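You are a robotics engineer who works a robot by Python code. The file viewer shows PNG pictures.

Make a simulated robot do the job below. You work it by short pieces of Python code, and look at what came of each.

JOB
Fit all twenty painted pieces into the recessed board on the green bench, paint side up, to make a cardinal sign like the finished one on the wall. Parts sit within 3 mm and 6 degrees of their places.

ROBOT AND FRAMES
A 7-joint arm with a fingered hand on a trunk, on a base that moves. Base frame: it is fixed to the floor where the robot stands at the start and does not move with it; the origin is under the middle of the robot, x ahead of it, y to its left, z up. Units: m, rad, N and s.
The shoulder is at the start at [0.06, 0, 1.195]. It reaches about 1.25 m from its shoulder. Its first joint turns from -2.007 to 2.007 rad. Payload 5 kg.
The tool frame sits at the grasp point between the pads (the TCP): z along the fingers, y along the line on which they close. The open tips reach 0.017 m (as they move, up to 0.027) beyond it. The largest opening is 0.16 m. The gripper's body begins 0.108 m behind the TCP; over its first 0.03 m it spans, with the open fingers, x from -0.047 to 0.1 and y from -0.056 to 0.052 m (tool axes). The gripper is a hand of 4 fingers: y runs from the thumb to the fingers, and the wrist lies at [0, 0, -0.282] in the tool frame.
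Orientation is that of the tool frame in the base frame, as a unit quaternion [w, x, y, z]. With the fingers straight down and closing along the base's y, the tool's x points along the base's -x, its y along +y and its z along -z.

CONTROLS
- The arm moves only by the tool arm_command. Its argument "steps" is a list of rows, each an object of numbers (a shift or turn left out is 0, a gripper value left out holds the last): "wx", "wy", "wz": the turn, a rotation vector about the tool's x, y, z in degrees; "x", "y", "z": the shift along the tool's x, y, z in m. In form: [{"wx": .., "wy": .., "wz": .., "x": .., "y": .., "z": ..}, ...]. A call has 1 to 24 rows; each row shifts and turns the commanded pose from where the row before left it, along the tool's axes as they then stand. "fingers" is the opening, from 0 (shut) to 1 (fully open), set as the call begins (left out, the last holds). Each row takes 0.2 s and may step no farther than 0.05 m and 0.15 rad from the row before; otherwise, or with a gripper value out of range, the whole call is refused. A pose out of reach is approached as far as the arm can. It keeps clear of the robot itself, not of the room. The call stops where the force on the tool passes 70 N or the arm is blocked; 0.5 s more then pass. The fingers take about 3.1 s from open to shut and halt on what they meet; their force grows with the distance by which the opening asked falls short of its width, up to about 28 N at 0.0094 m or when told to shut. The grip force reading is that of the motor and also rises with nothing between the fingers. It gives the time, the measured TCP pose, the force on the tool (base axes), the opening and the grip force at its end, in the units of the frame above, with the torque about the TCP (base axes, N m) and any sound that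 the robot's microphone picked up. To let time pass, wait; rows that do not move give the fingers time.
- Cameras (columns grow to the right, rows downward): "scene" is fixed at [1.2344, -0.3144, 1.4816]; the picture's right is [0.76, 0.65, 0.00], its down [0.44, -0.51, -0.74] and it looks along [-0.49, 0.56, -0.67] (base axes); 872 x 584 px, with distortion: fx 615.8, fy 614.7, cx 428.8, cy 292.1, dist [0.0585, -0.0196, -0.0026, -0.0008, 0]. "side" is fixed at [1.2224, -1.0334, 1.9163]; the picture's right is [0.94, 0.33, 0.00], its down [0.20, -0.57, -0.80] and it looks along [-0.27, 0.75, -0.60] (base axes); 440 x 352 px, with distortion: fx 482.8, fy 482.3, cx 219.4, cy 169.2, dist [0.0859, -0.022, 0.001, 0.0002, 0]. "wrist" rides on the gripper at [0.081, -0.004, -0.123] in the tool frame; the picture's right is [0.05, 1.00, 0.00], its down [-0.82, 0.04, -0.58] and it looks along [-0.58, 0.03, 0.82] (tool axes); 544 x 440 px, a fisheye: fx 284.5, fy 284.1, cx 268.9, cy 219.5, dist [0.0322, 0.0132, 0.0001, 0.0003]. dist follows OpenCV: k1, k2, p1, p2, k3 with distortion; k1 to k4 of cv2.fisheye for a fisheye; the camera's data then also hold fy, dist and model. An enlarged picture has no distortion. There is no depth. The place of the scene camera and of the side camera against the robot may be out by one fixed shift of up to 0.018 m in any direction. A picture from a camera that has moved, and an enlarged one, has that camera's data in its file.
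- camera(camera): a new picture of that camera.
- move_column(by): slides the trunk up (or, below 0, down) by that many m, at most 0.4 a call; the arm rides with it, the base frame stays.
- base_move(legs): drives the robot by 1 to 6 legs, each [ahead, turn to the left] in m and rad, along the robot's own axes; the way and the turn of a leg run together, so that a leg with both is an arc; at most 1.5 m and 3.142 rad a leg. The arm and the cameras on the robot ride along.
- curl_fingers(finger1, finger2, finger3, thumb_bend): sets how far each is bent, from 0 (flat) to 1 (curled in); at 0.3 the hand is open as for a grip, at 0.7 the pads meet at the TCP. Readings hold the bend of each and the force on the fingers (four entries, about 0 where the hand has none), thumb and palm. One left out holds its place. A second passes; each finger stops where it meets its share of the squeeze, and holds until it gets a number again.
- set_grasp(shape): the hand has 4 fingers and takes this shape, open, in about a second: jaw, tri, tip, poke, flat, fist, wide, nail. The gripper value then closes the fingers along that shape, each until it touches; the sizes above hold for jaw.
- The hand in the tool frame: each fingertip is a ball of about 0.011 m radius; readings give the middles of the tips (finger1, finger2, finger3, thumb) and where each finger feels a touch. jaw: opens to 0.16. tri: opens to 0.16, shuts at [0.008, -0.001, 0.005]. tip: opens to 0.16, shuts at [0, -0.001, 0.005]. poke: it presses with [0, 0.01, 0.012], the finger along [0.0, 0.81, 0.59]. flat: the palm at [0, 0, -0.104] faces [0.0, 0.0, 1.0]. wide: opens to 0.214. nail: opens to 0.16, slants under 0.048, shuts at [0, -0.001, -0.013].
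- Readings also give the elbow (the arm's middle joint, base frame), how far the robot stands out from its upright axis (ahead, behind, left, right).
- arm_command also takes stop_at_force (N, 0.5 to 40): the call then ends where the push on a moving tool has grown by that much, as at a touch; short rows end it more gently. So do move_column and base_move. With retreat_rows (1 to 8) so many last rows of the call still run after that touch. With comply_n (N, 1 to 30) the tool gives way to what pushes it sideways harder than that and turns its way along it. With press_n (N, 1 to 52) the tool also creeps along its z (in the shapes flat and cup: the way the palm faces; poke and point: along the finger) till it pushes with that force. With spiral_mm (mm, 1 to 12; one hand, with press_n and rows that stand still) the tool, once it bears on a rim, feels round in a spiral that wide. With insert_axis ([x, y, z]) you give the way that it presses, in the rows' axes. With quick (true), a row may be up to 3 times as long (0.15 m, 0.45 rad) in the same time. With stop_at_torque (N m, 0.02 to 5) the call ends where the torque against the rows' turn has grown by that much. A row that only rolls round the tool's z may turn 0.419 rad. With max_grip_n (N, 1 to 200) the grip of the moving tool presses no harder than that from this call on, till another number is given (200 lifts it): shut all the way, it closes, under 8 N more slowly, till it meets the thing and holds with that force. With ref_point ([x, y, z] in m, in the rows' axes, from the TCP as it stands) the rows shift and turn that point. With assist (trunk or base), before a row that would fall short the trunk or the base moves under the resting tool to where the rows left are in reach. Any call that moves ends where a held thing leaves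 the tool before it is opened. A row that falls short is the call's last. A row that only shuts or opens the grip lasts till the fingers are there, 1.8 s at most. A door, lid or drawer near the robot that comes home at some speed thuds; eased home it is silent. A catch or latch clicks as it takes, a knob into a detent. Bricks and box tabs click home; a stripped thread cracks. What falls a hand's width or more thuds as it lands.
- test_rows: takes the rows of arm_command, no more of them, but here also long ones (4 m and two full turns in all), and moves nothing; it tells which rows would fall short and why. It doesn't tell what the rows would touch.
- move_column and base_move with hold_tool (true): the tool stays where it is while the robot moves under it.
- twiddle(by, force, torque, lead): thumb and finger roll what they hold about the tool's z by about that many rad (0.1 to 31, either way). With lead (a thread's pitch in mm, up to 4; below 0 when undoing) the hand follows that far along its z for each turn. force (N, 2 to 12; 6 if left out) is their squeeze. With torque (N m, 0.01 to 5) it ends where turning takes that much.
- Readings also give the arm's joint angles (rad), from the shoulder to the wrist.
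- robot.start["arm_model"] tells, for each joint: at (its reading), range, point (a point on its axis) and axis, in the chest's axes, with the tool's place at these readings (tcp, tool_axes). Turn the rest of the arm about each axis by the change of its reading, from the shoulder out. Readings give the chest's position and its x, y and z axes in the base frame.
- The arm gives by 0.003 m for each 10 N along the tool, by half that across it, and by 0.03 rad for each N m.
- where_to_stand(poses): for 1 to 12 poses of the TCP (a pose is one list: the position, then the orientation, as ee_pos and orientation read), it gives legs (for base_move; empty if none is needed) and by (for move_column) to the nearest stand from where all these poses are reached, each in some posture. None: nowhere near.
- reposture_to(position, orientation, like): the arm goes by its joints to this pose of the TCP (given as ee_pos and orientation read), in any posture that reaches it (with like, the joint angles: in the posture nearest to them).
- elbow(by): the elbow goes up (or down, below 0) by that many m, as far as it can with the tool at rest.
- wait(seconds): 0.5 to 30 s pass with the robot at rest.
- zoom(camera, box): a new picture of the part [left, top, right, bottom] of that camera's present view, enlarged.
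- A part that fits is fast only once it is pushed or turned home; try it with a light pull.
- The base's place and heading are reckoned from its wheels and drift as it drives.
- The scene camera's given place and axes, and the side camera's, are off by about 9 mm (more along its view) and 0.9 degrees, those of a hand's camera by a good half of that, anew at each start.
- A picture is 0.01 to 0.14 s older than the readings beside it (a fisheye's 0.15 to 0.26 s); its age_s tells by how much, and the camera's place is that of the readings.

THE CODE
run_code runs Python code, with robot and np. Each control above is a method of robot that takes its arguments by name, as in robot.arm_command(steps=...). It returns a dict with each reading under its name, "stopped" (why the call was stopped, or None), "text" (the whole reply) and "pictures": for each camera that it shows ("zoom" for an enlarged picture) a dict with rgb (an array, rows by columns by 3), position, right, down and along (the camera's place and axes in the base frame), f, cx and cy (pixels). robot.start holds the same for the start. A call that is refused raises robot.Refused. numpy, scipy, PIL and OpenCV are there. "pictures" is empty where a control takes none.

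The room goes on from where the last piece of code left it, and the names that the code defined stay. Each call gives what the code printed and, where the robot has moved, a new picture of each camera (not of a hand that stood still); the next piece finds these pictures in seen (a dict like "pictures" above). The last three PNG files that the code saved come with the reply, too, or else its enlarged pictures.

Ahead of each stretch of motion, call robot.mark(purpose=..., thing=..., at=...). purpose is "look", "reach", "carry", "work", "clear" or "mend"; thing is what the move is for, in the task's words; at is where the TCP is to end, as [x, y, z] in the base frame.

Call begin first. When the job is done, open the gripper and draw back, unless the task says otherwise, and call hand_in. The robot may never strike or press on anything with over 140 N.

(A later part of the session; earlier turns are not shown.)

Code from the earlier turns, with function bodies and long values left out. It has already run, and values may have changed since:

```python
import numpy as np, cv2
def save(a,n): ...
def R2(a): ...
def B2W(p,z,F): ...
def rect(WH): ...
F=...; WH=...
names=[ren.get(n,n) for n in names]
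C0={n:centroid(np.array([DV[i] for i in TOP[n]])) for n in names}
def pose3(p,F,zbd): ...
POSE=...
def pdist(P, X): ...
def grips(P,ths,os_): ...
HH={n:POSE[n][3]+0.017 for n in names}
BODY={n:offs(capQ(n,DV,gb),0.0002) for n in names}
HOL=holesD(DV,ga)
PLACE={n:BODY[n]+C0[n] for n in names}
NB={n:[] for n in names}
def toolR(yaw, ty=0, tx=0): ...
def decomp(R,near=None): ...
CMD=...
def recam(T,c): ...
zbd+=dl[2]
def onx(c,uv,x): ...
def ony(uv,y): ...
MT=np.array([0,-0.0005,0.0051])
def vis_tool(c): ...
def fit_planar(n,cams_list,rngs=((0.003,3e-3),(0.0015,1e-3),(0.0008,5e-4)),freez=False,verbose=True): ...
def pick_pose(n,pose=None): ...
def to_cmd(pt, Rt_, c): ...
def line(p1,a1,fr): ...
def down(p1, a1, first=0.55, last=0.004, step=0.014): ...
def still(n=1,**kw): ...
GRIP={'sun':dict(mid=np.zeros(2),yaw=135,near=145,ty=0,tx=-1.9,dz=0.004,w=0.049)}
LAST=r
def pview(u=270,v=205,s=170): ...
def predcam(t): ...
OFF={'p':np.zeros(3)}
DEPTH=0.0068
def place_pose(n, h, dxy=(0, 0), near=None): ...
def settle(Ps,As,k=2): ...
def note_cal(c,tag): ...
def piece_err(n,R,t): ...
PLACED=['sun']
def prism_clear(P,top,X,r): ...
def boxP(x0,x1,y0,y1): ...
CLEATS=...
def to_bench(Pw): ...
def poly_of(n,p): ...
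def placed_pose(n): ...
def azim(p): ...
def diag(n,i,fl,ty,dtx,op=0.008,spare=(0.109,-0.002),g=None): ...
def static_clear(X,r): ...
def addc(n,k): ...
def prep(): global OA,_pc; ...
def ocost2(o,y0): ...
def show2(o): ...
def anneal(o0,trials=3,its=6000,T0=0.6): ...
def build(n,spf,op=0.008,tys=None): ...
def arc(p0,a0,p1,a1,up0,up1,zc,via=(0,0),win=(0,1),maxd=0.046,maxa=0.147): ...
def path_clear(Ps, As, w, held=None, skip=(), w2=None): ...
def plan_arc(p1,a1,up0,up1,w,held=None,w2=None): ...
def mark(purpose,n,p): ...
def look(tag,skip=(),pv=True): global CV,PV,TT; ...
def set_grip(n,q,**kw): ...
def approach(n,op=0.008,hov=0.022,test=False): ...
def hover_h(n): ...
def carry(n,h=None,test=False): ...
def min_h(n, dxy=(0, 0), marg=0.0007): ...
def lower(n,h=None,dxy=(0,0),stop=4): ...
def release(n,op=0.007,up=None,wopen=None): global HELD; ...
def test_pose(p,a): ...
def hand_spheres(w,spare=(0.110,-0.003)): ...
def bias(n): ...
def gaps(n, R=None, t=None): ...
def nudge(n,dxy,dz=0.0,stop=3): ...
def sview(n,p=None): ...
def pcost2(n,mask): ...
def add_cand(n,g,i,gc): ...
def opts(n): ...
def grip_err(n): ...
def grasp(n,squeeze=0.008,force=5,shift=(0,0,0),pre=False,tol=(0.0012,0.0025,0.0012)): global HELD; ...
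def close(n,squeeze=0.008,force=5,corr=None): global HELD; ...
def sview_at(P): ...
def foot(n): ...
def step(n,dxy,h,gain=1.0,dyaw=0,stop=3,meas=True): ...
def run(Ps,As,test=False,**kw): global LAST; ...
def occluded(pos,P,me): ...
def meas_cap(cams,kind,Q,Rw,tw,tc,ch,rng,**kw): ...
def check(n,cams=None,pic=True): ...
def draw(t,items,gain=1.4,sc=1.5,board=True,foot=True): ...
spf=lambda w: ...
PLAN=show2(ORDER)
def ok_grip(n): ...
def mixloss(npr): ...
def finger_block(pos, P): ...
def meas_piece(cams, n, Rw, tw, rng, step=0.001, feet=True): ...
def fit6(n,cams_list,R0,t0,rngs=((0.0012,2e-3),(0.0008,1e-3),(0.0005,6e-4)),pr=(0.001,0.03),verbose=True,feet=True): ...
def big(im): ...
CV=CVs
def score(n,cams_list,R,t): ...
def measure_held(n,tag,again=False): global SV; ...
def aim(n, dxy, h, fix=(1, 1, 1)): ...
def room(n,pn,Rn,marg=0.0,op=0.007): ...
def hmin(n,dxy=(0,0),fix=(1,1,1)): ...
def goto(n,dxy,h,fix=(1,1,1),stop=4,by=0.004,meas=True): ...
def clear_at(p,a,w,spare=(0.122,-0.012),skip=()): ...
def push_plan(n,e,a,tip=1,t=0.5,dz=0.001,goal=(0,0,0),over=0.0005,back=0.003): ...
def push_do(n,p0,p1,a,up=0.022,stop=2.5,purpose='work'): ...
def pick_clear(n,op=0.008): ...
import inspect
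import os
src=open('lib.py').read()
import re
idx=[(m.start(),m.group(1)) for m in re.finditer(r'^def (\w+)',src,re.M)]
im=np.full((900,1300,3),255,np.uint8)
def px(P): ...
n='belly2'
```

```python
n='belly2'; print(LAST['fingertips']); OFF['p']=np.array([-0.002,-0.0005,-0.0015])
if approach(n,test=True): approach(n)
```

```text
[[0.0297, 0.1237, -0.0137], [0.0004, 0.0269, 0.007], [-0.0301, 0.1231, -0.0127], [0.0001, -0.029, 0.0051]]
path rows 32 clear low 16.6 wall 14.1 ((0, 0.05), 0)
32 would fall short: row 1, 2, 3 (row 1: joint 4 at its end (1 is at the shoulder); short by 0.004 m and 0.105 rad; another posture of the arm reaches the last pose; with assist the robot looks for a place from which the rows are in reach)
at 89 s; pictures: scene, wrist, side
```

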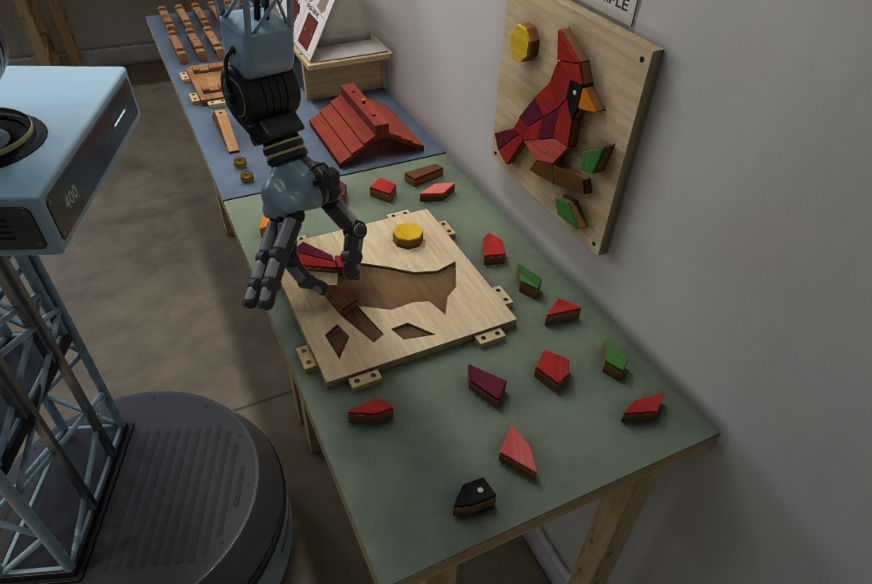

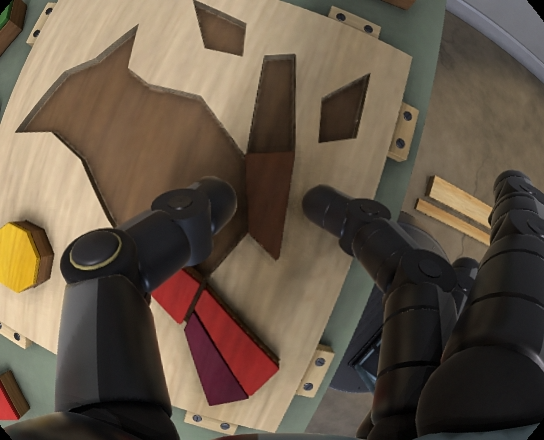

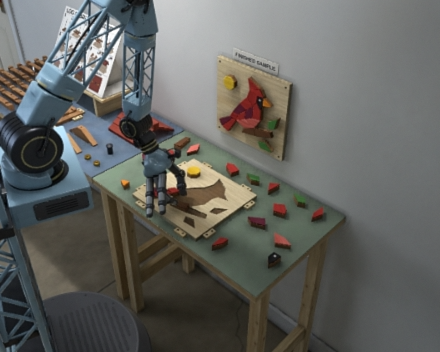

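```python
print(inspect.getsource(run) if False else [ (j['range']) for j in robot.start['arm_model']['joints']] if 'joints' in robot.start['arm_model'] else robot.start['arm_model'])
g=GRIP[n]; pt,at=pick_pose(n); p1=pt-OFF['p']+[0,0,0.022]; zc=max(CMD['p'][2],p1[2]+0.008)+0.035
for via,win in [((0,0.05),(0.12,0.85)),((-0.04,0.05),(0.1,0.85)),((-0.04,0.06),(0.15,0.88)),((-0.08,0.07),(0.1,0.85)),((-0.08,0.07),(0.15,0.9))]:
    Ps,As=arc(CMD['p'],CMD['a'],p1,at,0,0.008,zc,via,win); print(via,win,len(Ps),np.round(path_clear(Ps,As,g['w']+0.008,w2=LAST['grip_width']),4)); run(Ps,As,test=True)
```

```text
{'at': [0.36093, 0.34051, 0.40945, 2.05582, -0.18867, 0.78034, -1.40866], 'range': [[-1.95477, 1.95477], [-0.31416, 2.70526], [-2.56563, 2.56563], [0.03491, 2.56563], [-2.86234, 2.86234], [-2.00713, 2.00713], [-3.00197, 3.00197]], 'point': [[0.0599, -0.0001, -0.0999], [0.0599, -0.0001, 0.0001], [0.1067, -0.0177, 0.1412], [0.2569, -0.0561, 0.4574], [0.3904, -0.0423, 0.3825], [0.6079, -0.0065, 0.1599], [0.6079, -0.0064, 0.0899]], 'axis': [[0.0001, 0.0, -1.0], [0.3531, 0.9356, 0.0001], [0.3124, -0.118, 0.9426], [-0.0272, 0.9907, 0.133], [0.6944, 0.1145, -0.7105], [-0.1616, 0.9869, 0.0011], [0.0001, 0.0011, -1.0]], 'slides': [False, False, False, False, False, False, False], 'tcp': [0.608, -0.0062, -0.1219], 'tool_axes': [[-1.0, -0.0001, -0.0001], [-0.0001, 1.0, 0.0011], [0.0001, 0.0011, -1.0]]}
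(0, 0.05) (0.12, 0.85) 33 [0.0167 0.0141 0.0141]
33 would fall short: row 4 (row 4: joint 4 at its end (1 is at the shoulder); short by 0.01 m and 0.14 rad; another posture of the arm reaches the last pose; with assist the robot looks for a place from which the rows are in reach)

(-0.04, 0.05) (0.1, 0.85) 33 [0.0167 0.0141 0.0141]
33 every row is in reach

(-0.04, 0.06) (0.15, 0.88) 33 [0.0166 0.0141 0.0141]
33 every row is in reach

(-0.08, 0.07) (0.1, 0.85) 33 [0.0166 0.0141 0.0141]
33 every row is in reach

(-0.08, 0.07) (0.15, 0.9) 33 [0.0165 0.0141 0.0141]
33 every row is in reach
at 89 s; pictures: scene, wrist, side
```

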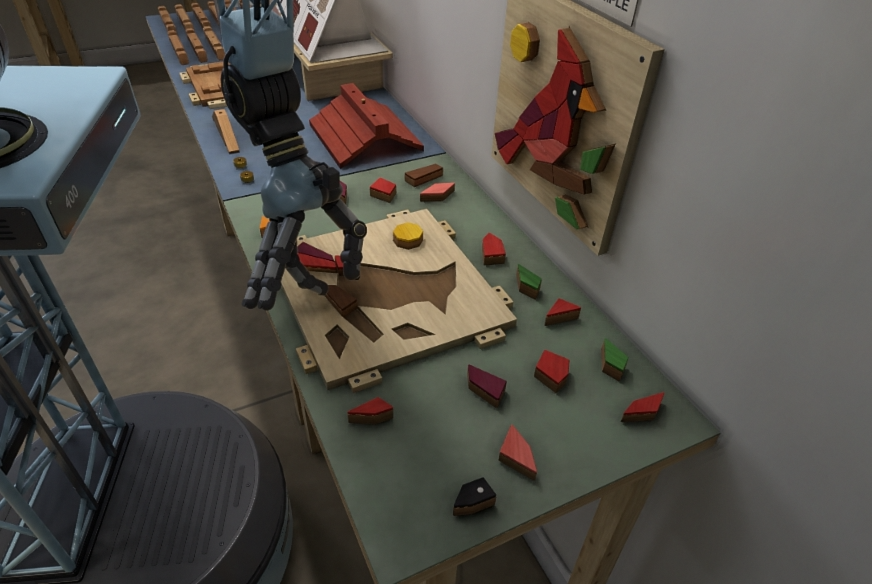

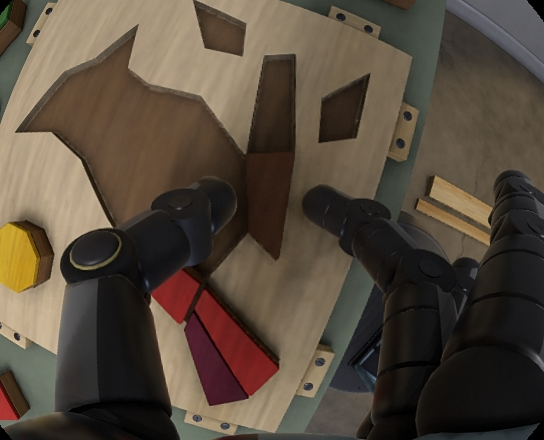

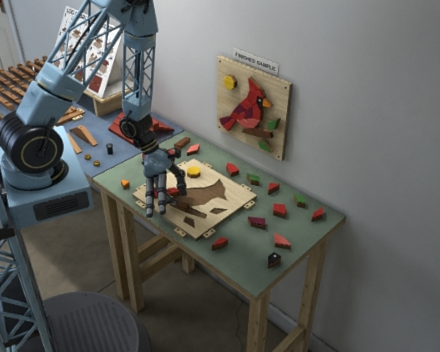

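```python
code='''
def approach(n,op=0.008,hov=0.022,test=False,way=None):
    g=GRIP[n]; pt,at=pick_pose(n); p1=pt-OFF['p']+[0,0,hov]
    if way is None: Ps,As=plan_arc(p1,at,0,0.008,g['w']+op,w2=LAST['grip_width'])
    else:
        Ps,As=arc(CMD['p'],CMD['a'],p1,at,0,0.008,max(CMD['p'][2],p1[2]+0.008)+way[2],way[0],way[1]); print(len(Ps),np.round(path_clear(Ps,As,g['w']+op,w2=LAST['grip_width']),4))
    if test: return run(Ps,As,test=True)
    mark('reach',n,pt-OFF['p']); run(*settle(Ps,As),fingers=(g['w']+op)/0.16)
    look(n+' hover',skip=(n,)); POSE[n]=fit_planar(n,[recam([PV]+TT,CV)])
    save(draw(recam([PV],CV)[0],[(n,*pose3(POSE[n],F,zbd))],sc=1.5),'a.png')
def carry(n,h=None,test=False,way=None,dxy=(0,0)):
    g=GRIP[n]; h=h or hover_h(n); pt,Rt_=place_pose(n,h,dxy); p1=pt-OFF['p']; a1=decomp(Rt_,g['yplace']); up1=max(0.006,0.032-h)
    if way is None: Ps,As=plan_arc(p1,a1,0.03,up1,g['w'],held=n)
    else:
        Ps,As=arc(CMD['p'],CMD['a'],p1,a1,0.03,up1,max(CMD['p'][2]+0.03,p1[2]+up1)+way[2],way[0],way[1]); print(len(Ps),np.round(path_clear(Ps,As,g['w'],n),4))
    if test: return run(Ps,As,test=True)
    mark('carry',n,p1-[0,0,h]); r=run(*settle(Ps,As)); measure_held(n,'over'); gaps(n)
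'''
exec(code); open('lib.py','a').write(code)
approach(n,way=((-0.04,0.06),(0.12,0.87),0.035))
```

```text
33 [0.0166 0.0141 0.0141]
t 96.7 F [-0.6, 0.1, -0.9] w 0.0427 ff [0.0, 0.0, 0.1, 0.0, 0.0, 0.1] bend [0.02, 0.59, 0.02, 0.59] q [-0.908, 0.822, -0.41, 2.042, -0.651, -0.04, -0.131] err [ 1.3 -2.3 -0.8] trunk -0.55
locate [ 1.5  0.7 -0.1 -0.9 -1.4 -7.7] {'back': (22, 0.28), 'branchR': (52, 0.21), 'breast': (25, 0.38), 'leafD': (45, 0.21), 'board': (68, 0.25)}
belly2 hover vis-cmd [ 0.21 -0.52 -1.56] [-0.44  0.03  0.09]
belly2 moved mm [ 0.04  0.57 -0.66] deg 0.25 edges [[24, 28, 27, 27]] res 0.14
at 97 s; pictures: scene, wrist, side, a.png
```

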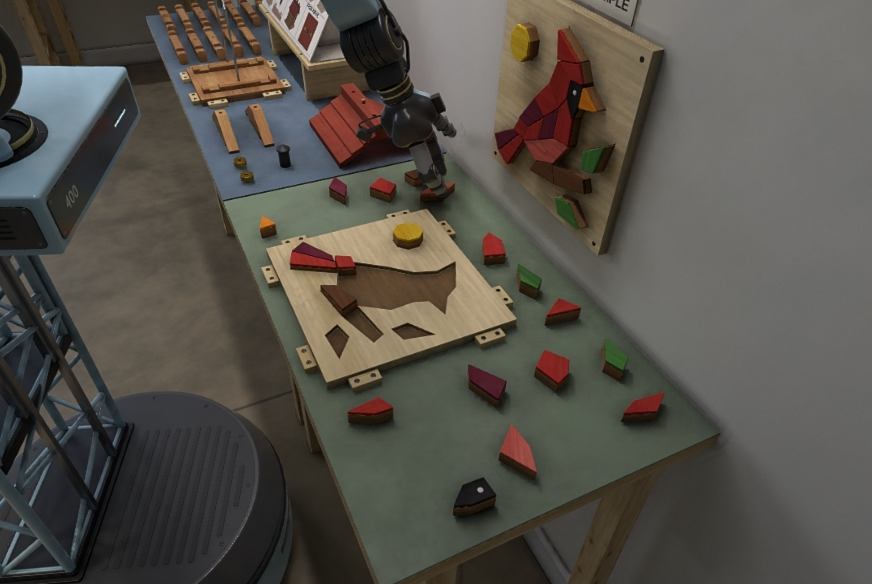

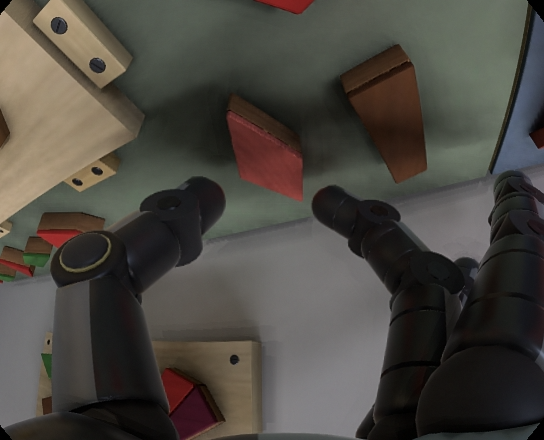

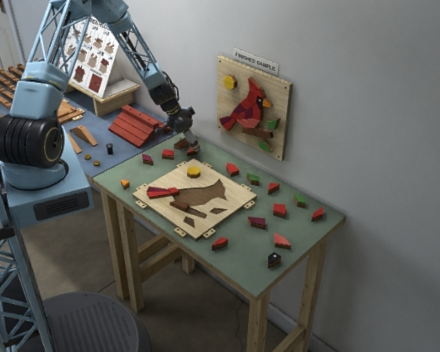

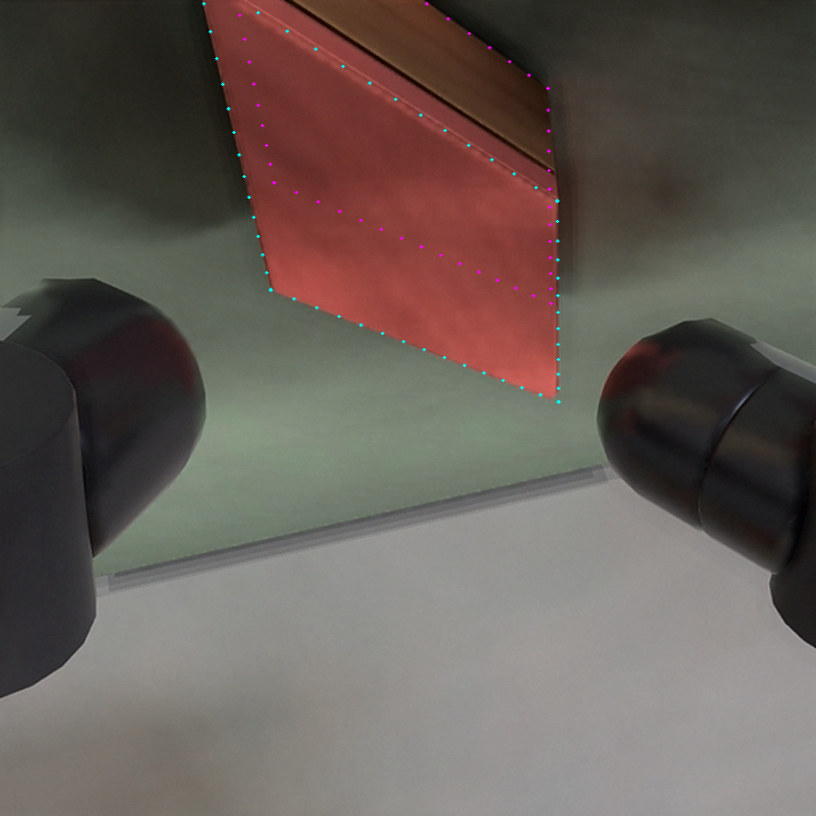

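```python
code='''
def gview(n,g=None,pic=True):
    g=g or GRIP[n]; th=np.radians(g['yaw']); u=np.array([np.cos(th),np.sin(th)]); v=np.array([-u[1],u[0]]); o=g['mid']@v
    for do in (-0.003,-0.0015,0,0.0015,0.003):
        q=grips(BODY[n],[th],[o+do]); print('do',do*1000,{k:round(float(q[k][0])*(1 if k in('fa','j1','j2') else 1000),1) for k in ('fa','m1','m2','com','w','j1','j2')})
    q=grips(BODY[n],[th],[o]); im=np.full((800,800,3),255,np.uint8)
    def px(P): return np.round((np.atleast_2d(P)*[1,-1]*5000+400)).astype(np.int32)
    for m in names:
        cv2.polylines(im,[px((poly_of(m,POSE[m]) if m in PLACED else PLACE[m])-C0[n])],True,(0,150,0) if m in PLACED else (200,200,200),1)
        cv2.putText(im,m+' %.1f'%(HH[m]*1000),tuple(px(C0[m]-C0[n])[0]-[30,-14]),0,0.4,(0,0,0),1)
    for P in HOL.values(): cv2.polylines(im,[px(P-C0[n])],True,(0,0,255),1)
    cv2.polylines(im,[px(BODY[n])],True,(255,0,0),2); cv2.circle(im,(400,400),3,(0,0,0),-1)
    cv2.circle(im,tuple(px(q['b1'][0])[0]),55,(0,0,0),1); cv2.circle(im,tuple(px(q['b2'][0])[0]),62,(150,0,150),1); cv2.line(im,tuple(px(q['b1'][0])[0]),tuple(px(q['b2'][0])[0]),(0,0,0),1)
    for j,(a,b) in enumerate(zip(BODY[n],np.roll(BODY[n],-1,0))): cv2.putText(im,str(j),tuple(px((a+b)/2*0.85)[0]),0,0.5,(255,0,0),1)
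    print('tool x (shift +x) points along',(R2(-F[2])@toolR(g['yaw'])[:2,0]).round(2),' do+ along',v.round(2))
    if pic: save(im,'g.png')
'''
exec(code); open('lib.py','a').write(code); gview(n)
```

```text
do -3.0 {'fa': 12.2, 'm1': 14.6, 'm2': 4.9, 'com': 6.2, 'w': 35.8, 'j1': 0.0, 'j2': 2.0}
do -1.5 {'fa': 12.2, 'm1': 13.1, 'm2': 6.4, 'com': 4.7, 'w': 35.7, 'j1': 0.0, 'j2': 2.0}
do 0 {'fa': 12.2, 'm1': 11.6, 'm2': 7.9, 'com': 3.2, 'w': 35.6, 'j1': 0.0, 'j2': 2.0}
do 1.5 {'fa': 12.3, 'm1': 10.1, 'm2': 9.4, 'com': 1.7, 'w': 35.6, 'j1': 0.0, 'j2': 2.0}
do 3.0 {'fa': 12.3, 'm1': 8.5, 'm2': 10.9, 'com': 0.3, 'w': 35.5, 'j1': 0.0, 'j2': 2.0}
tool x (shift +x) points along [ 0.87 -0.5 ]  do+ along [ 0.87 -0.5 ]
at 97 s; pictures: g.png
```

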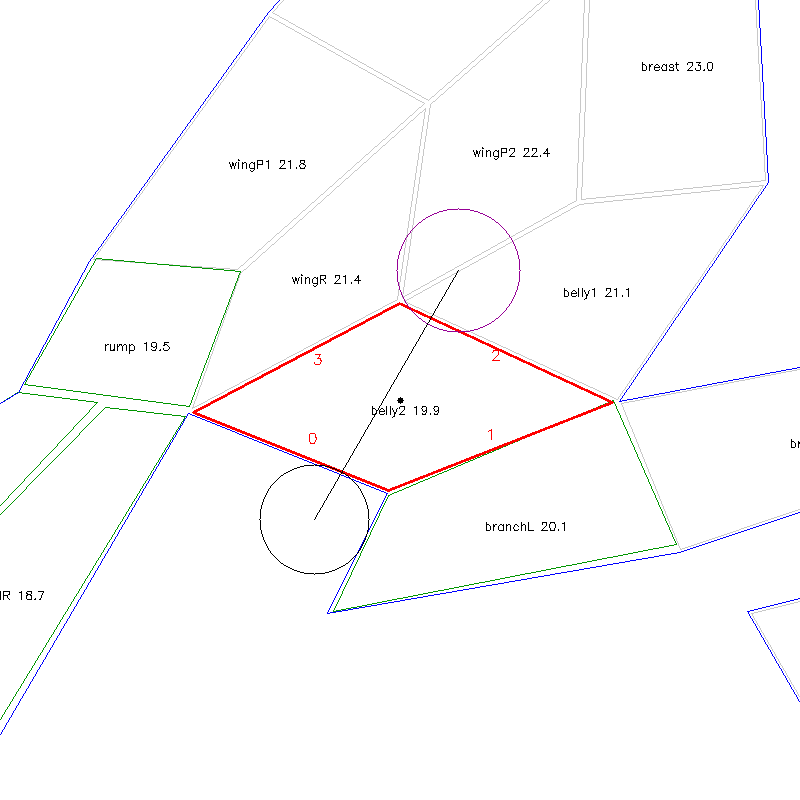

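```python
code='''
def regrip(n,yaw,o,**kw):
    g=dict(GRIP[n]); q=grips(BODY[n],[np.radians(yaw)],[o]); g.update(mid=(q['b1'][0]+q['b2'][0])/2,w=q['w'][0],yplace=g['yplace']+yaw-g['yaw'],near=g['near']+yaw-g['yaw'],yaw=yaw); g.update(kw)
    print('yaw',yaw,'o',round(o*1000,1),{k:round(float(q[k][0])*(1 if k in('fa','j1','j2') else 1000),1) for k in ('fa','m1','m2','com','w')},end=' '); return g
def vroom(n,g,op=0.007,spare=(0.104,0.0)):
    R=toolR(g['yaw'],g['ty'],g['tx']); p=B2W(C0[n]+g['mid'],zbd-DEPTH+HH[n]-g['dz'],F)-R@MT
    S=np.vstack([hand_spheres(g['w']-0.0005,spare),hand_spheres(g['w']+op)[:24]]); X=to_bench(p+S[:,:3]@R.T); k=X[:,2]<0.07; X,r=X[k],S[k,3]; out={}
    def lift(d,top):
        d=np.maximum(d,0); v=np.where(d<r,top+np.sqrt(np.maximum(r*r-d*d,0))-X[:,2],-1); j=int(v.argmax()); return float(v[j]),S[k][j]
    out['board']=lift(np.maximum(pdist(rect(WH),X[:,:2])[0],0)+np.maximum(-np.min([pdist(P,X[:,:2])[0] for P in HOL.values()],0),0),0.017)
    for m in names:
        if m!=n: out[m]=lift(pdist(poly_of(m,POSE[m]),X[:,:2])[0],POSE[m][3]+0.017)
    print({k:(round(v*1000,1),(s[:3]*1000).round().astype(int).tolist()) for k,(v,s) in out.items() if v>-0.001})
'''
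exec(code); open('lib.py','a').write(code)
for yaw in (240,243,246):
    for o in (-0.006,-0.0045,-0.003,-0.0015,0):
        vroom(n,regrip(n,yaw,o))
```

```text
yaw 240 o -6.0 {'fa': 12.2, 'm1': 14.6, 'm2': 4.9, 'com': 6.2, 'w': 35.8} {'board': (2.1, [3, 28, 18])}
yaw 240 o -4.5 {'fa': 12.2, 'm1': 13.1, 'm2': 6.4, 'com': 4.7, 'w': 35.7} {'board': (2.1, [3, 28, 18])}
yaw 240 o -3.0 {'fa': 12.2, 'm1': 11.6, 'm2': 7.9, 'com': 3.2, 'w': 35.6} {'board': (2.1, [3, 28, 18]), 'branchL': (1.4, [0, 33, -1])}
yaw 240 o -1.5 {'fa': 12.3, 'm1': 10.1, 'm2': 9.4, 'com': 1.7, 'w': 35.6} {'board': (2.1, [3, 28, 18]), 'branchL': (5.5, [0, 28, 6])}
yaw 240 o 0 {'fa': 12.3, 'm1': 8.5, 'm2': 10.9, 'com': 0.3, 'w': 35.5} {'board': (2.1, [3, 28, 18]), 'branchL': (8.3, [0, 28, 6])}
yaw 243 o -6.0 {'fa': 7.4, 'm1': 13.1, 'm2': 3.4, 'com': 6.2, 'w': 35.5} {'board': (2.1, [3, 28, 18]), 'branchL': (-0.6, [0, 33, -1])}
yaw 243 o -4.5 {'fa': 7.4, 'm1': 11.5, 'm2': 4.9, 'com': 4.8, 'w': 35.4} {'board': (2.1, [3, 28, 18]), 'branchL': (1.8, [0, 33, -1])}
yaw 243 o -3.0 {'fa': 7.4, 'm1': 10.0, 'm2': 6.4, 'com': 3.3, 'w': 35.4} {'board': (2.1, [3, 28, 18]), 'branchL': (5.5, [0, 28, 6])}
yaw 243 o -1.5 {'fa': 7.4, 'm1': 8.5, 'm2': 7.9, 'com': 1.8, 'w': 35.3} {'board': (2.1, [3, 28, 18]), 'branchL': (8.3, [0, 28, 6])}
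yaw 243 o 0 {'fa': 7.4, 'm1': 7.0, 'm2': 9.4, 'com': 0.3, 'w': 35.2} {'board': (2.1, [3, 28, 18]), 'branchL': (10.0, [0, 28, 6])}
yaw 246 o -6.0 {'fa': 2.6, 'm1': 11.5, 'm2': 1.9, 'com': 6.3, 'w': 35.4} {'board': (2.1, [3, 28, 18]), 'branchL': (2.1, [0, 33, -1])}
yaw 246 o -4.5 {'fa': 2.6, 'm1': 10.0, 'm2': 3.4, 'com': 4.8, 'w': 35.3} {'board': (2.1, [3, 28, 18]), 'branchL': (5.6, [0, 32, 6])}
yaw 246 o -3.0 {'fa': 2.6, 'm1': 8.5, 'm2': 4.9, 'com': 3.3, 'w': 35.2} {'board': (2.1, [3, 28, 18]), 'branchL': (8.3, [0, 28, 6])}
yaw 246 o -1.5 {'fa': 2.6, 'm1': 7.0, 'm2': 6.4, 'com': 1.8, 'w': 35.2} {'board': (2.1, [3, 28, 18]), 'branchL': (9.9, [0, 28, 6])}
yaw 246 o 0 {'fa': 2.6, 'm1': 5.5, 'm2': 7.9, 'com': 0.3, 'w': 35.1} {'board': (2.1, [3, 28, 18]), 'branchL': (11.1, [0, 28, 6])}
at 97 s; pictures: none, as the robot has not moved
```

```python
GRIP[n]=regrip(n,241.5,-0.0038); print(); grasp(n); print(ok_grip(n))
```

```text
yaw 241.5 o -3.8 {'fa': 9.8, 'm1': 11.6, 'm2': 6.3, 'com': 4.0, 'w': 35.5} 
step mm [ -1.4   1.  -22.6]
t 98.1 F [0.3, -0.2, -0.1] w 0.0427 ff [0.1, 0.1, 0.0, 0.0, 0.0, 0.0] bend [0.02, 0.59, 0.02, 0.59] q [-0.92, 0.873, -0.429, 2.035, -0.651, -0.096, -0.147] err [ 0.2 -0.1 -0.3] trunk -0.55
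t 99.6 F [1.1, 0.0, 0.2] w 0.0315 ff [0.0, 4.4, 0.0, 0.1, 4.3, 0.1] bend [0.17, 0.63, 0.14, 0.62] q [-0.92, 0.873, -0.429, 2.035, -0.651, -0.096, -0.147] err [ 0.3 -0.2 -0.2] trunk -0.55
bend [0.17, 0.63, 0.14, 0.62] [[0.0309, 0.1076, -0.0027], [0.0005, 0.0251, 0.0058], [-0.0303, 0.1113, -0.004], [0.0003, -0.0288, 0.0042]] [None, [-0.0012, 0.0173, 0.0058], None, [0.0015, -0.0186, 0.0042]]
locate [-0.3  0.9  0.  -2.6 -3.4 -5.1] {'back': (26, 0.34), 'branchR': (52, 0.14), 'breast': (30, 0.28), 'leafD': (28, 0.19), 'board': (44, 0.23)}
belly2 grip vis-cmd [ 0.61 -0.25 -1.47] [-0.29  0.05  0.24]
belly2 moved mm [ 0.14 -0.53  0.66] deg -0.61 edges [[21, 28, 24, 27]] res 0.39
belly2 fit6 mm [-0.12 -0.14  0.12] deg [0.25 0.26 0.06] [{f0: (21, 0.04), f2: (31, 0.01), f3: (40, -0.02), n1: (42, -0.03), b1: (42, 0.03)}]
balls in piece frame mm [[-16.5, -21.1, -2.3], [9.1, 26.4, -2.5]]
grip error mm (x side, y along pinch, z down) [-0.9   0.32  0.57] deg [0.76 0.01 0.15]
True
at 100 s; pictures: scene, wrist, side, a.png
```

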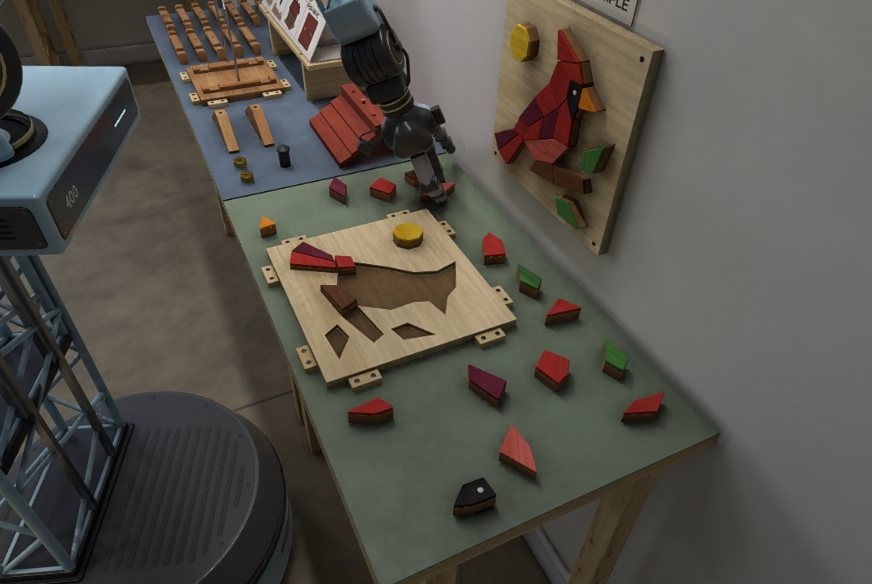

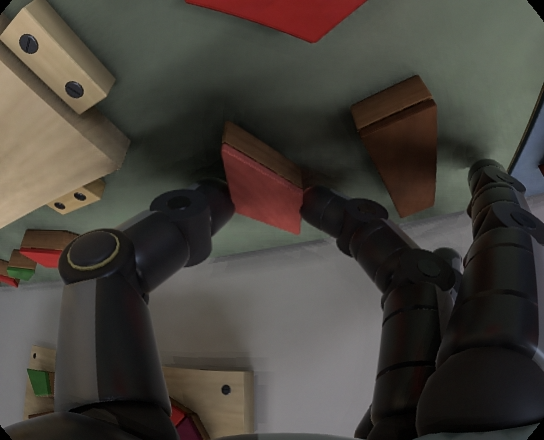

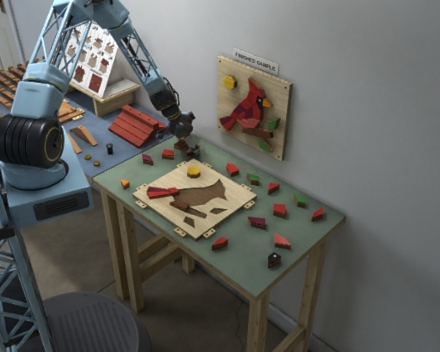

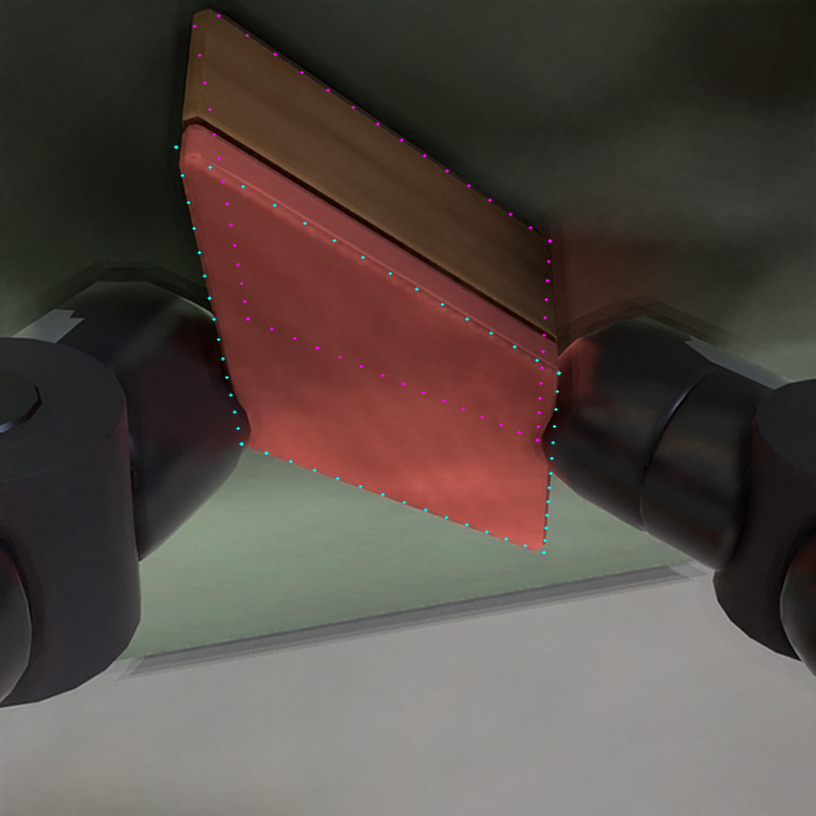

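```python
OFF['p']=np.array([-0.001,-0.0005,-0.0015])
if carry(n,test=True,dxy=(0.0003,0.001)): carry(n,dxy=(0.0003,0.001)); hmin(n); print(bias(n))
```

```text
path rows 14 clear low 15.1 wall 16.4 ((0, 0), 0)
14 every row is in reach

path rows 14 clear low 15.1 wall 16.4 ((0, 0), 0)
t 103.1 F [0.3, 0.1, 0.1] w 0.0315 ff [0.0, 4.3, 0.0, 0.0, 4.3, 0.1] bend [0.23, 0.63, 0.22, 0.62] q [-0.44, 0.815, -0.731, 2.391, -1.649, -0.948, -1.426] err [ 0.  -0.9  1.2] trunk -0.55
locate [-1.   0.7  1.4  3.1 -2.5 -5. ] {'breast': (46, 0.25), 'back': (48, 0.18), 'wingP2': (34, 0.46), 'board': (430, 0.2)}
belly2 over vis-cmd [-1.39  0.86 -0.01] [-0.29  0.05  0.22]
starts [(189, 4), (182, 0), (179, -4), (109, 99)]
belly2 fit6 mm [ 0.08 -0.09  0.07] deg [0.01 0.01 0.  ] [{f0: (22, -0.08), f2: (32, -0.05), f3: (40, 0.01), n1: (42, -0.02), b1: (38, 0.0)}, {f3: (28, 0.02), n1: (40, 0.13), n2: (30, 0.08), b1: (35, 0.04)}]
belly2 off mm top [-0.36  1.78] bottom [-0.23  1.63] over floor 28.03 tilt/yaw [-0.43 -0.4  -0.86]
in-hand drift mm [ 0.14  0.15 -0.54] deg [-0.13  0.59  0.71]
gaps {'wall': 1.95, 'tailR': 3.78, 'rump': 1.09, 'branchL': 0.96}
hand touches at foot height {'board': (4.9, [30, 100, 2]), 'branchL': (2.4, [0, 32, -1])}
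[ 0.00241332 -1.03609685]
at 103 s; pictures: scene, wrist, side, a.png
```

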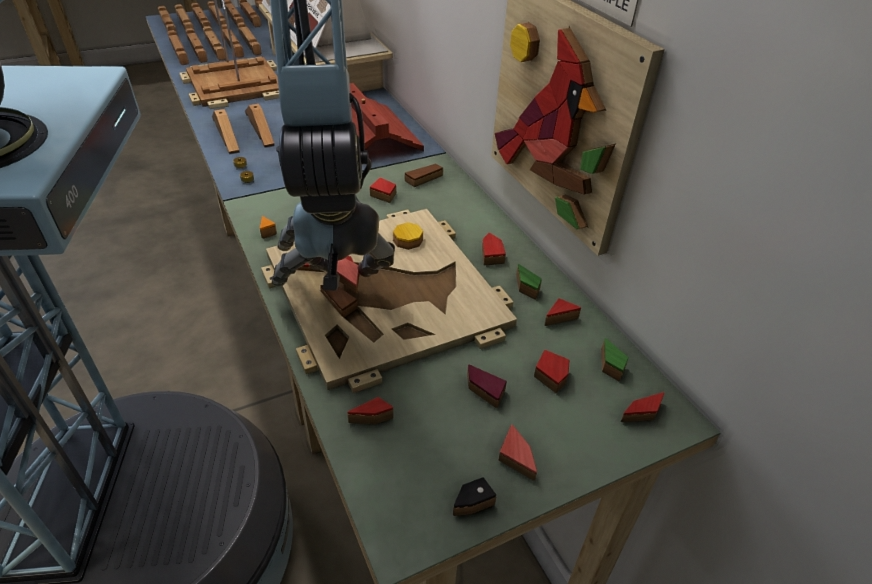

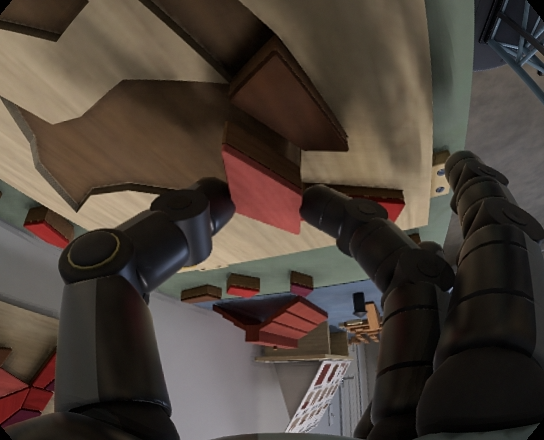

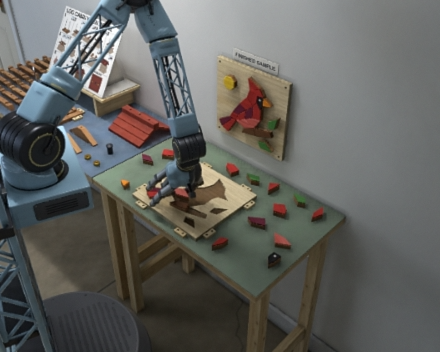

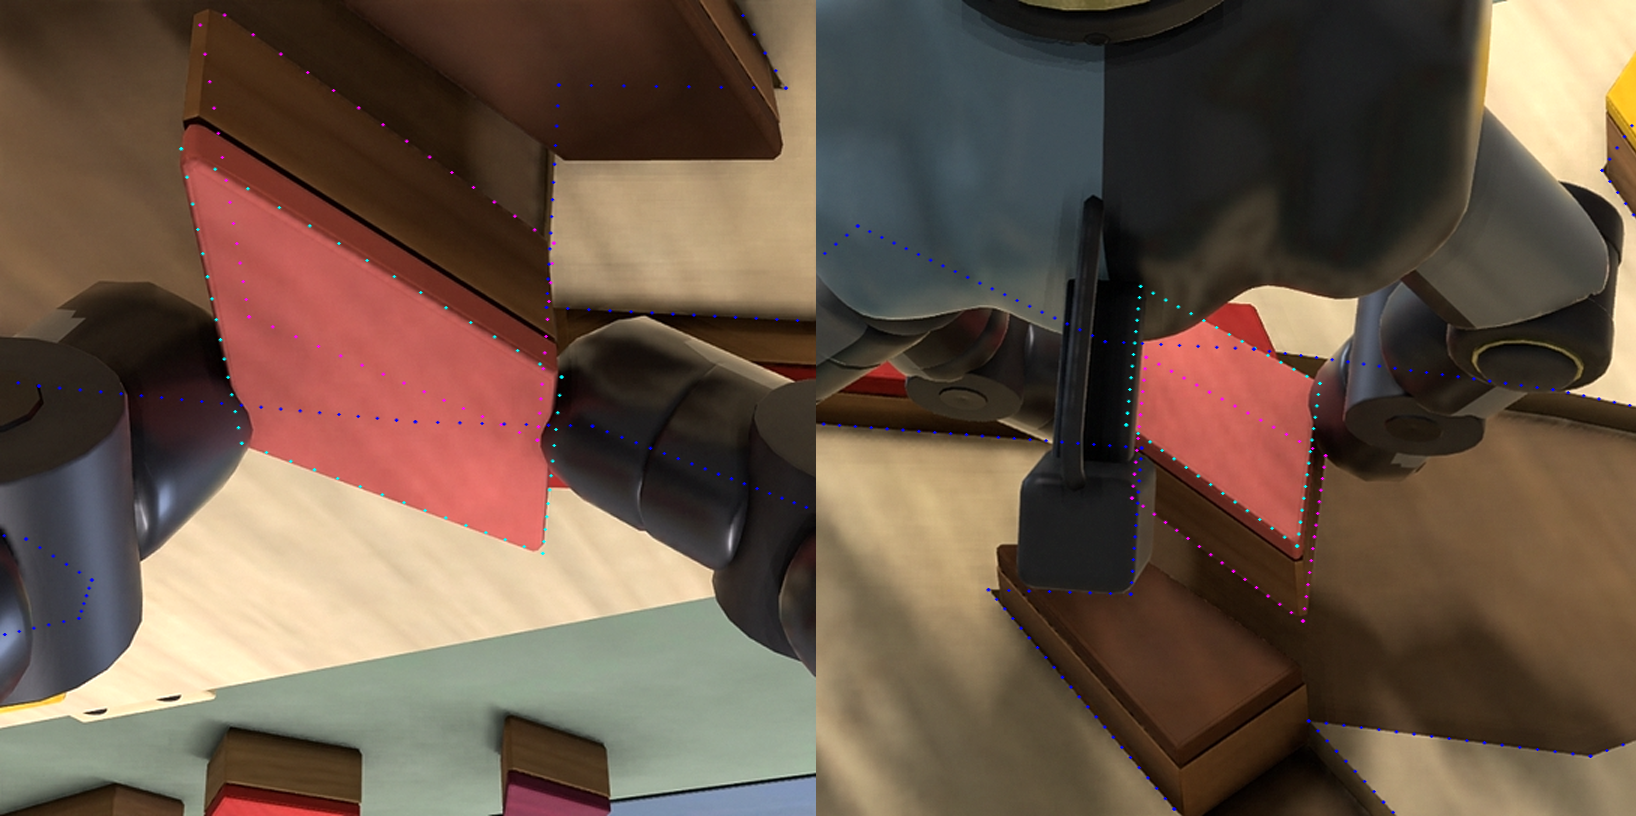

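```python
code='''
def spare_up():
    global LAST
    r=robot.curl_fingers(finger1=0,finger3=0); LAST=r; print('bend',r['bend'],r['fingertips'],r['finger forces'])
'''
exec(code); open('lib.py','a').write(code)
spare_up(); hmin(n,(0,0.0009),(1,0,0))
goto(n,(0,0.0011),0.004,fix=(0.8,0,0),by=0.005)
```

```text
bend [0.15, 0.63, 0.14, 0.62] [[0.0295, 0.1096, -0.0026], [0.0005, 0.0251, 0.0058], [-0.03, 0.109, -0.0042], [0.0003, -0.0288, 0.0042]] [0.0, 4.3, 0.0, 0.0, 4.3, 0.1]
hand touches at foot height {'board': (1.6, [3, 78, 18])}
step mm [ -0.04  -0.61 -24.03] deg [0.7 0.  0. ]
STOPPED stopped in row 9: the force on the tool changed by as much as was asked; the commanded pose now lies on the row's line, as far along as the tool got [None, [0.0016, 0.0189, 0.0099], None, [0.0004, -0.0196, 0.0043]]
t 106.5 F [-0.3, 0.5, 2.5] w 0.1363 ff [0.0, 5.7, 0.0, 0.1, 4.2, 0.0] bend [0.07, 0.63, 0.06, 0.62] q [-0.415, 0.867, -0.696, 2.379, -1.606, -0.948, -1.482] err [-1.  -0.8  0.7] trunk -0.55
mean F [-0.56, -0.48, 2.66] touch [None, [0.0016, 0.0189, 0.0099], None, [0.0004, -0.0196, 0.0043]]
locate [-1.3 -1.   0.3  0.8 -2.4 -1.5] {'breast': (41, 0.29), 'board': (407, 0.19)}
belly2 down vis-cmd [-2.38  0.04  0.21] [-0.09 -0.05  0.13]
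starts [(100, 2), (93, 0), (88, -2), (60, 99)]
belly2 fit6 mm [-0.1   0.1  -0.13] deg [0.13 0.07 0.04] [{f0: (29, -0.05), f2: (35, -0.06), f3: (40, 0.01), n1: (17, -0.0)}, {f3: (23, -0.03)}]
belly2 off mm top [-1.54  0.49] bottom [-1.43  0.59] over floor 3.71 tilt/yaw [ 0.28 -0.32 -0.13]
in-hand drift mm [-0.51  0.02  1.1 ] deg [ 0.68 -0.5  -0.15]
gaps {'wall': 0.57, 'tailR': 1.86, 'rump': 0.54, 'branchL': 0.91}
at 106 s; pictures: scene, wrist, side, a.png
```

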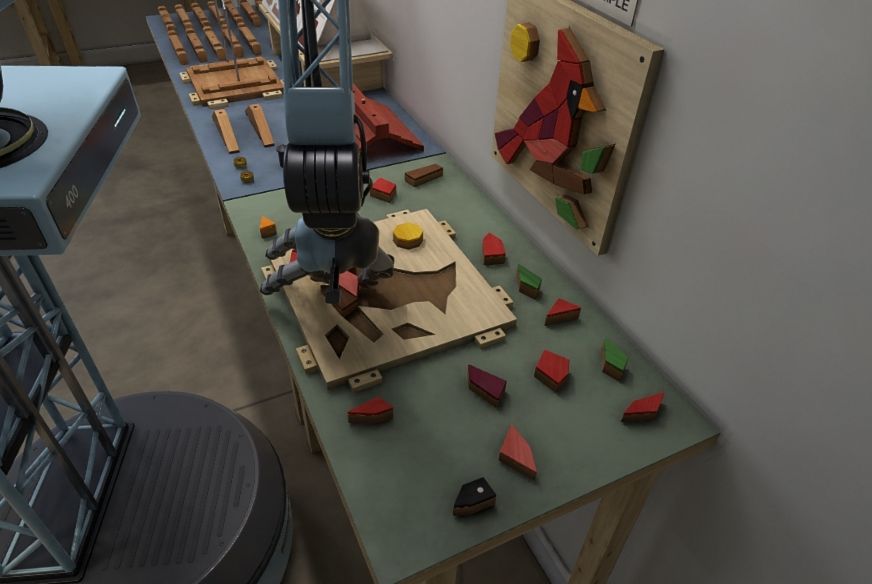

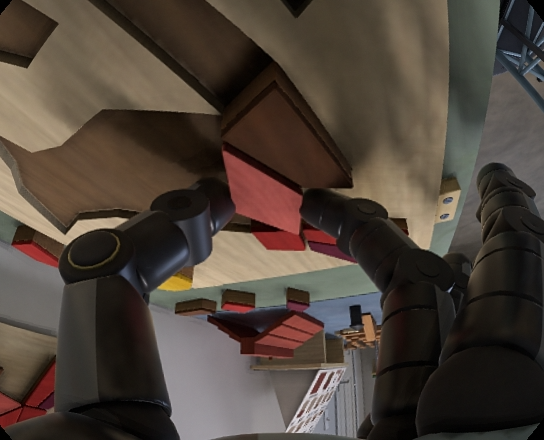

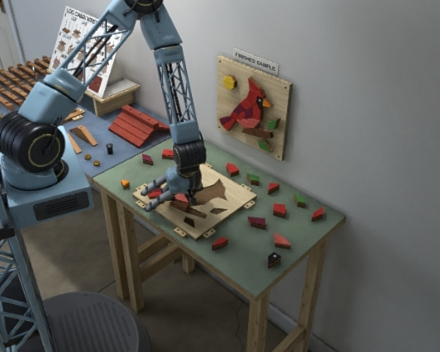

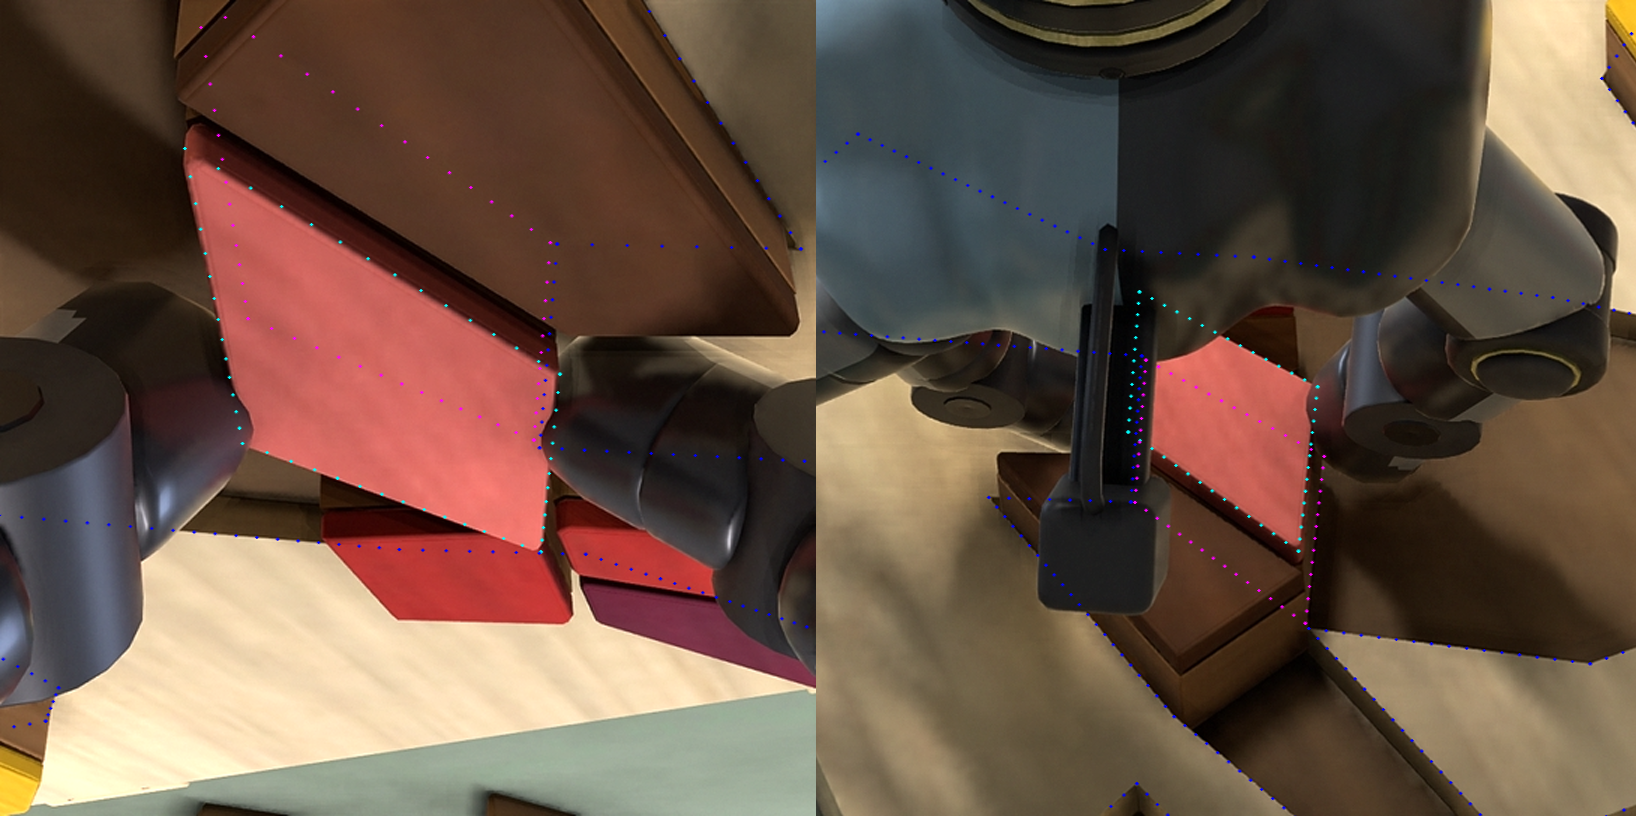

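```python
code='''
def gw():
    t=np.array(LAST['fingertips']); return t[1,1]-t[3,1]-0.0224
def finger_block(pos,P):
    pv,Rv=vis_tool(CV); tips=np.array(LAST['fingertips']); S=hand_spheres(gw()-0.0005,tuple(tips[[0,2]].mean(0)[1:]))[:44]
    C=pv+S[:,:3]@Rv.T; d=P-pos; L=np.linalg.norm(d,axis=1); d=d/L[:,None]; t=np.clip((C-pos)@d.T,0,L[None]); dist=np.linalg.norm(C[:,None]-pos-t[...,None]*d[None],axis=2)
    return (dist<S[:,3:4]+0.0002).any(0)
'''
exec(code); open('lib.py','a').write(code)
s=open('lib.py').read()
i=s.rindex('def hand_spheres'); c1=s[i:s.index('def mixloss')].replace('for x in (-0.003,0.003)','for x in (-0.006,0.006)')
i=s.rindex('def room'); c2=s[i:s.index('def hmin')].replace("LAST['grip_width']","gw()")
exec(c1+c2); open('lib.py','a').write('\n'+c1+c2)
measure_held(n,'down',again=True); hmin(n,(0,0),(0,0,0))
r=nudge(n,np.array([0.0,0.0]),dz=0.0013,stop=4); print(r['touch'])
```

```text
starts [(99, 0), (96, 2), (95, -2), (59, 99)]
belly2 fit6 mm [-0.12  0.12 -0.12] deg [0.09 0.02 0.03] [{f0: (21, -0.05), f2: (31, -0.06), f3: (40, 0.01), n1: (18, 0.0)}, {f3: (23, -0.02)}]
belly2 off mm top [-1.44  0.44] bottom [-1.3   0.52] over floor 3.8 tilt/yaw [ 0.25 -0.39 -0.16]
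in-hand drift mm [-0.44  0.02  0.97] deg [ 0.7  -0.43 -0.12]
hand touches at foot height {'board': (4.2, [6, 27, 18]), 'branchL': (2.6, [0, 32, -1])}
nudge mm [ 1.3  -0.52]
t 107.4 F [0.3, 0.5, 0.1] w 0.1417 ff [0.0, 3.3, 0.0, 0.1, 3.4, 0.0] bend [0.01, 0.62, 0.04, 0.62] q [-0.414, 0.864, -0.698, 2.379, -1.607, -0.948, -1.482] err [-0.5  0.5  0.8] trunk -0.55
mean F [0.04, 0.1, -0.43]
locate [-0.6 -0.1 -0.1  1.5 -3.7 -1.7] {'breast': (43, 0.2), 'board': (426, 0.19)}
belly2 home vis-cmd [-2.58  0.18 -0.09] [-0.1  -0.06  0.22]
starts [(86, 2), (82, -2), (77, 0), (1, 99)]
belly2 fit6 mm [ 0.04 -0.   -0.17] deg [0.62 0.06 0.11] [{f0: (17, -0.03), f2: (32, -0.06), f3: (40, 0.02)}, {f3: (23, -0.04), n2: (27, 0.04)}]
belly2 off mm top [-0.88 -0.64] bottom [-0.74 -0.25] over floor 4.51 tilt/yaw [ 1.13 -0.4  -0.34]
in-hand drift mm [-0.03  0.76  0.36] deg [ 0.7  -0.41 -0.15]
gaps {'wall': 0.01, 'tailR': 2.12, 'rump': 1.44, 'branchL': -0.29}
[None, [-0.0004, 0.017, 0.0075], None, [0.001, -0.0183, 0.0042]]
at 107 s; pictures: scene, wrist, side, a.png
```

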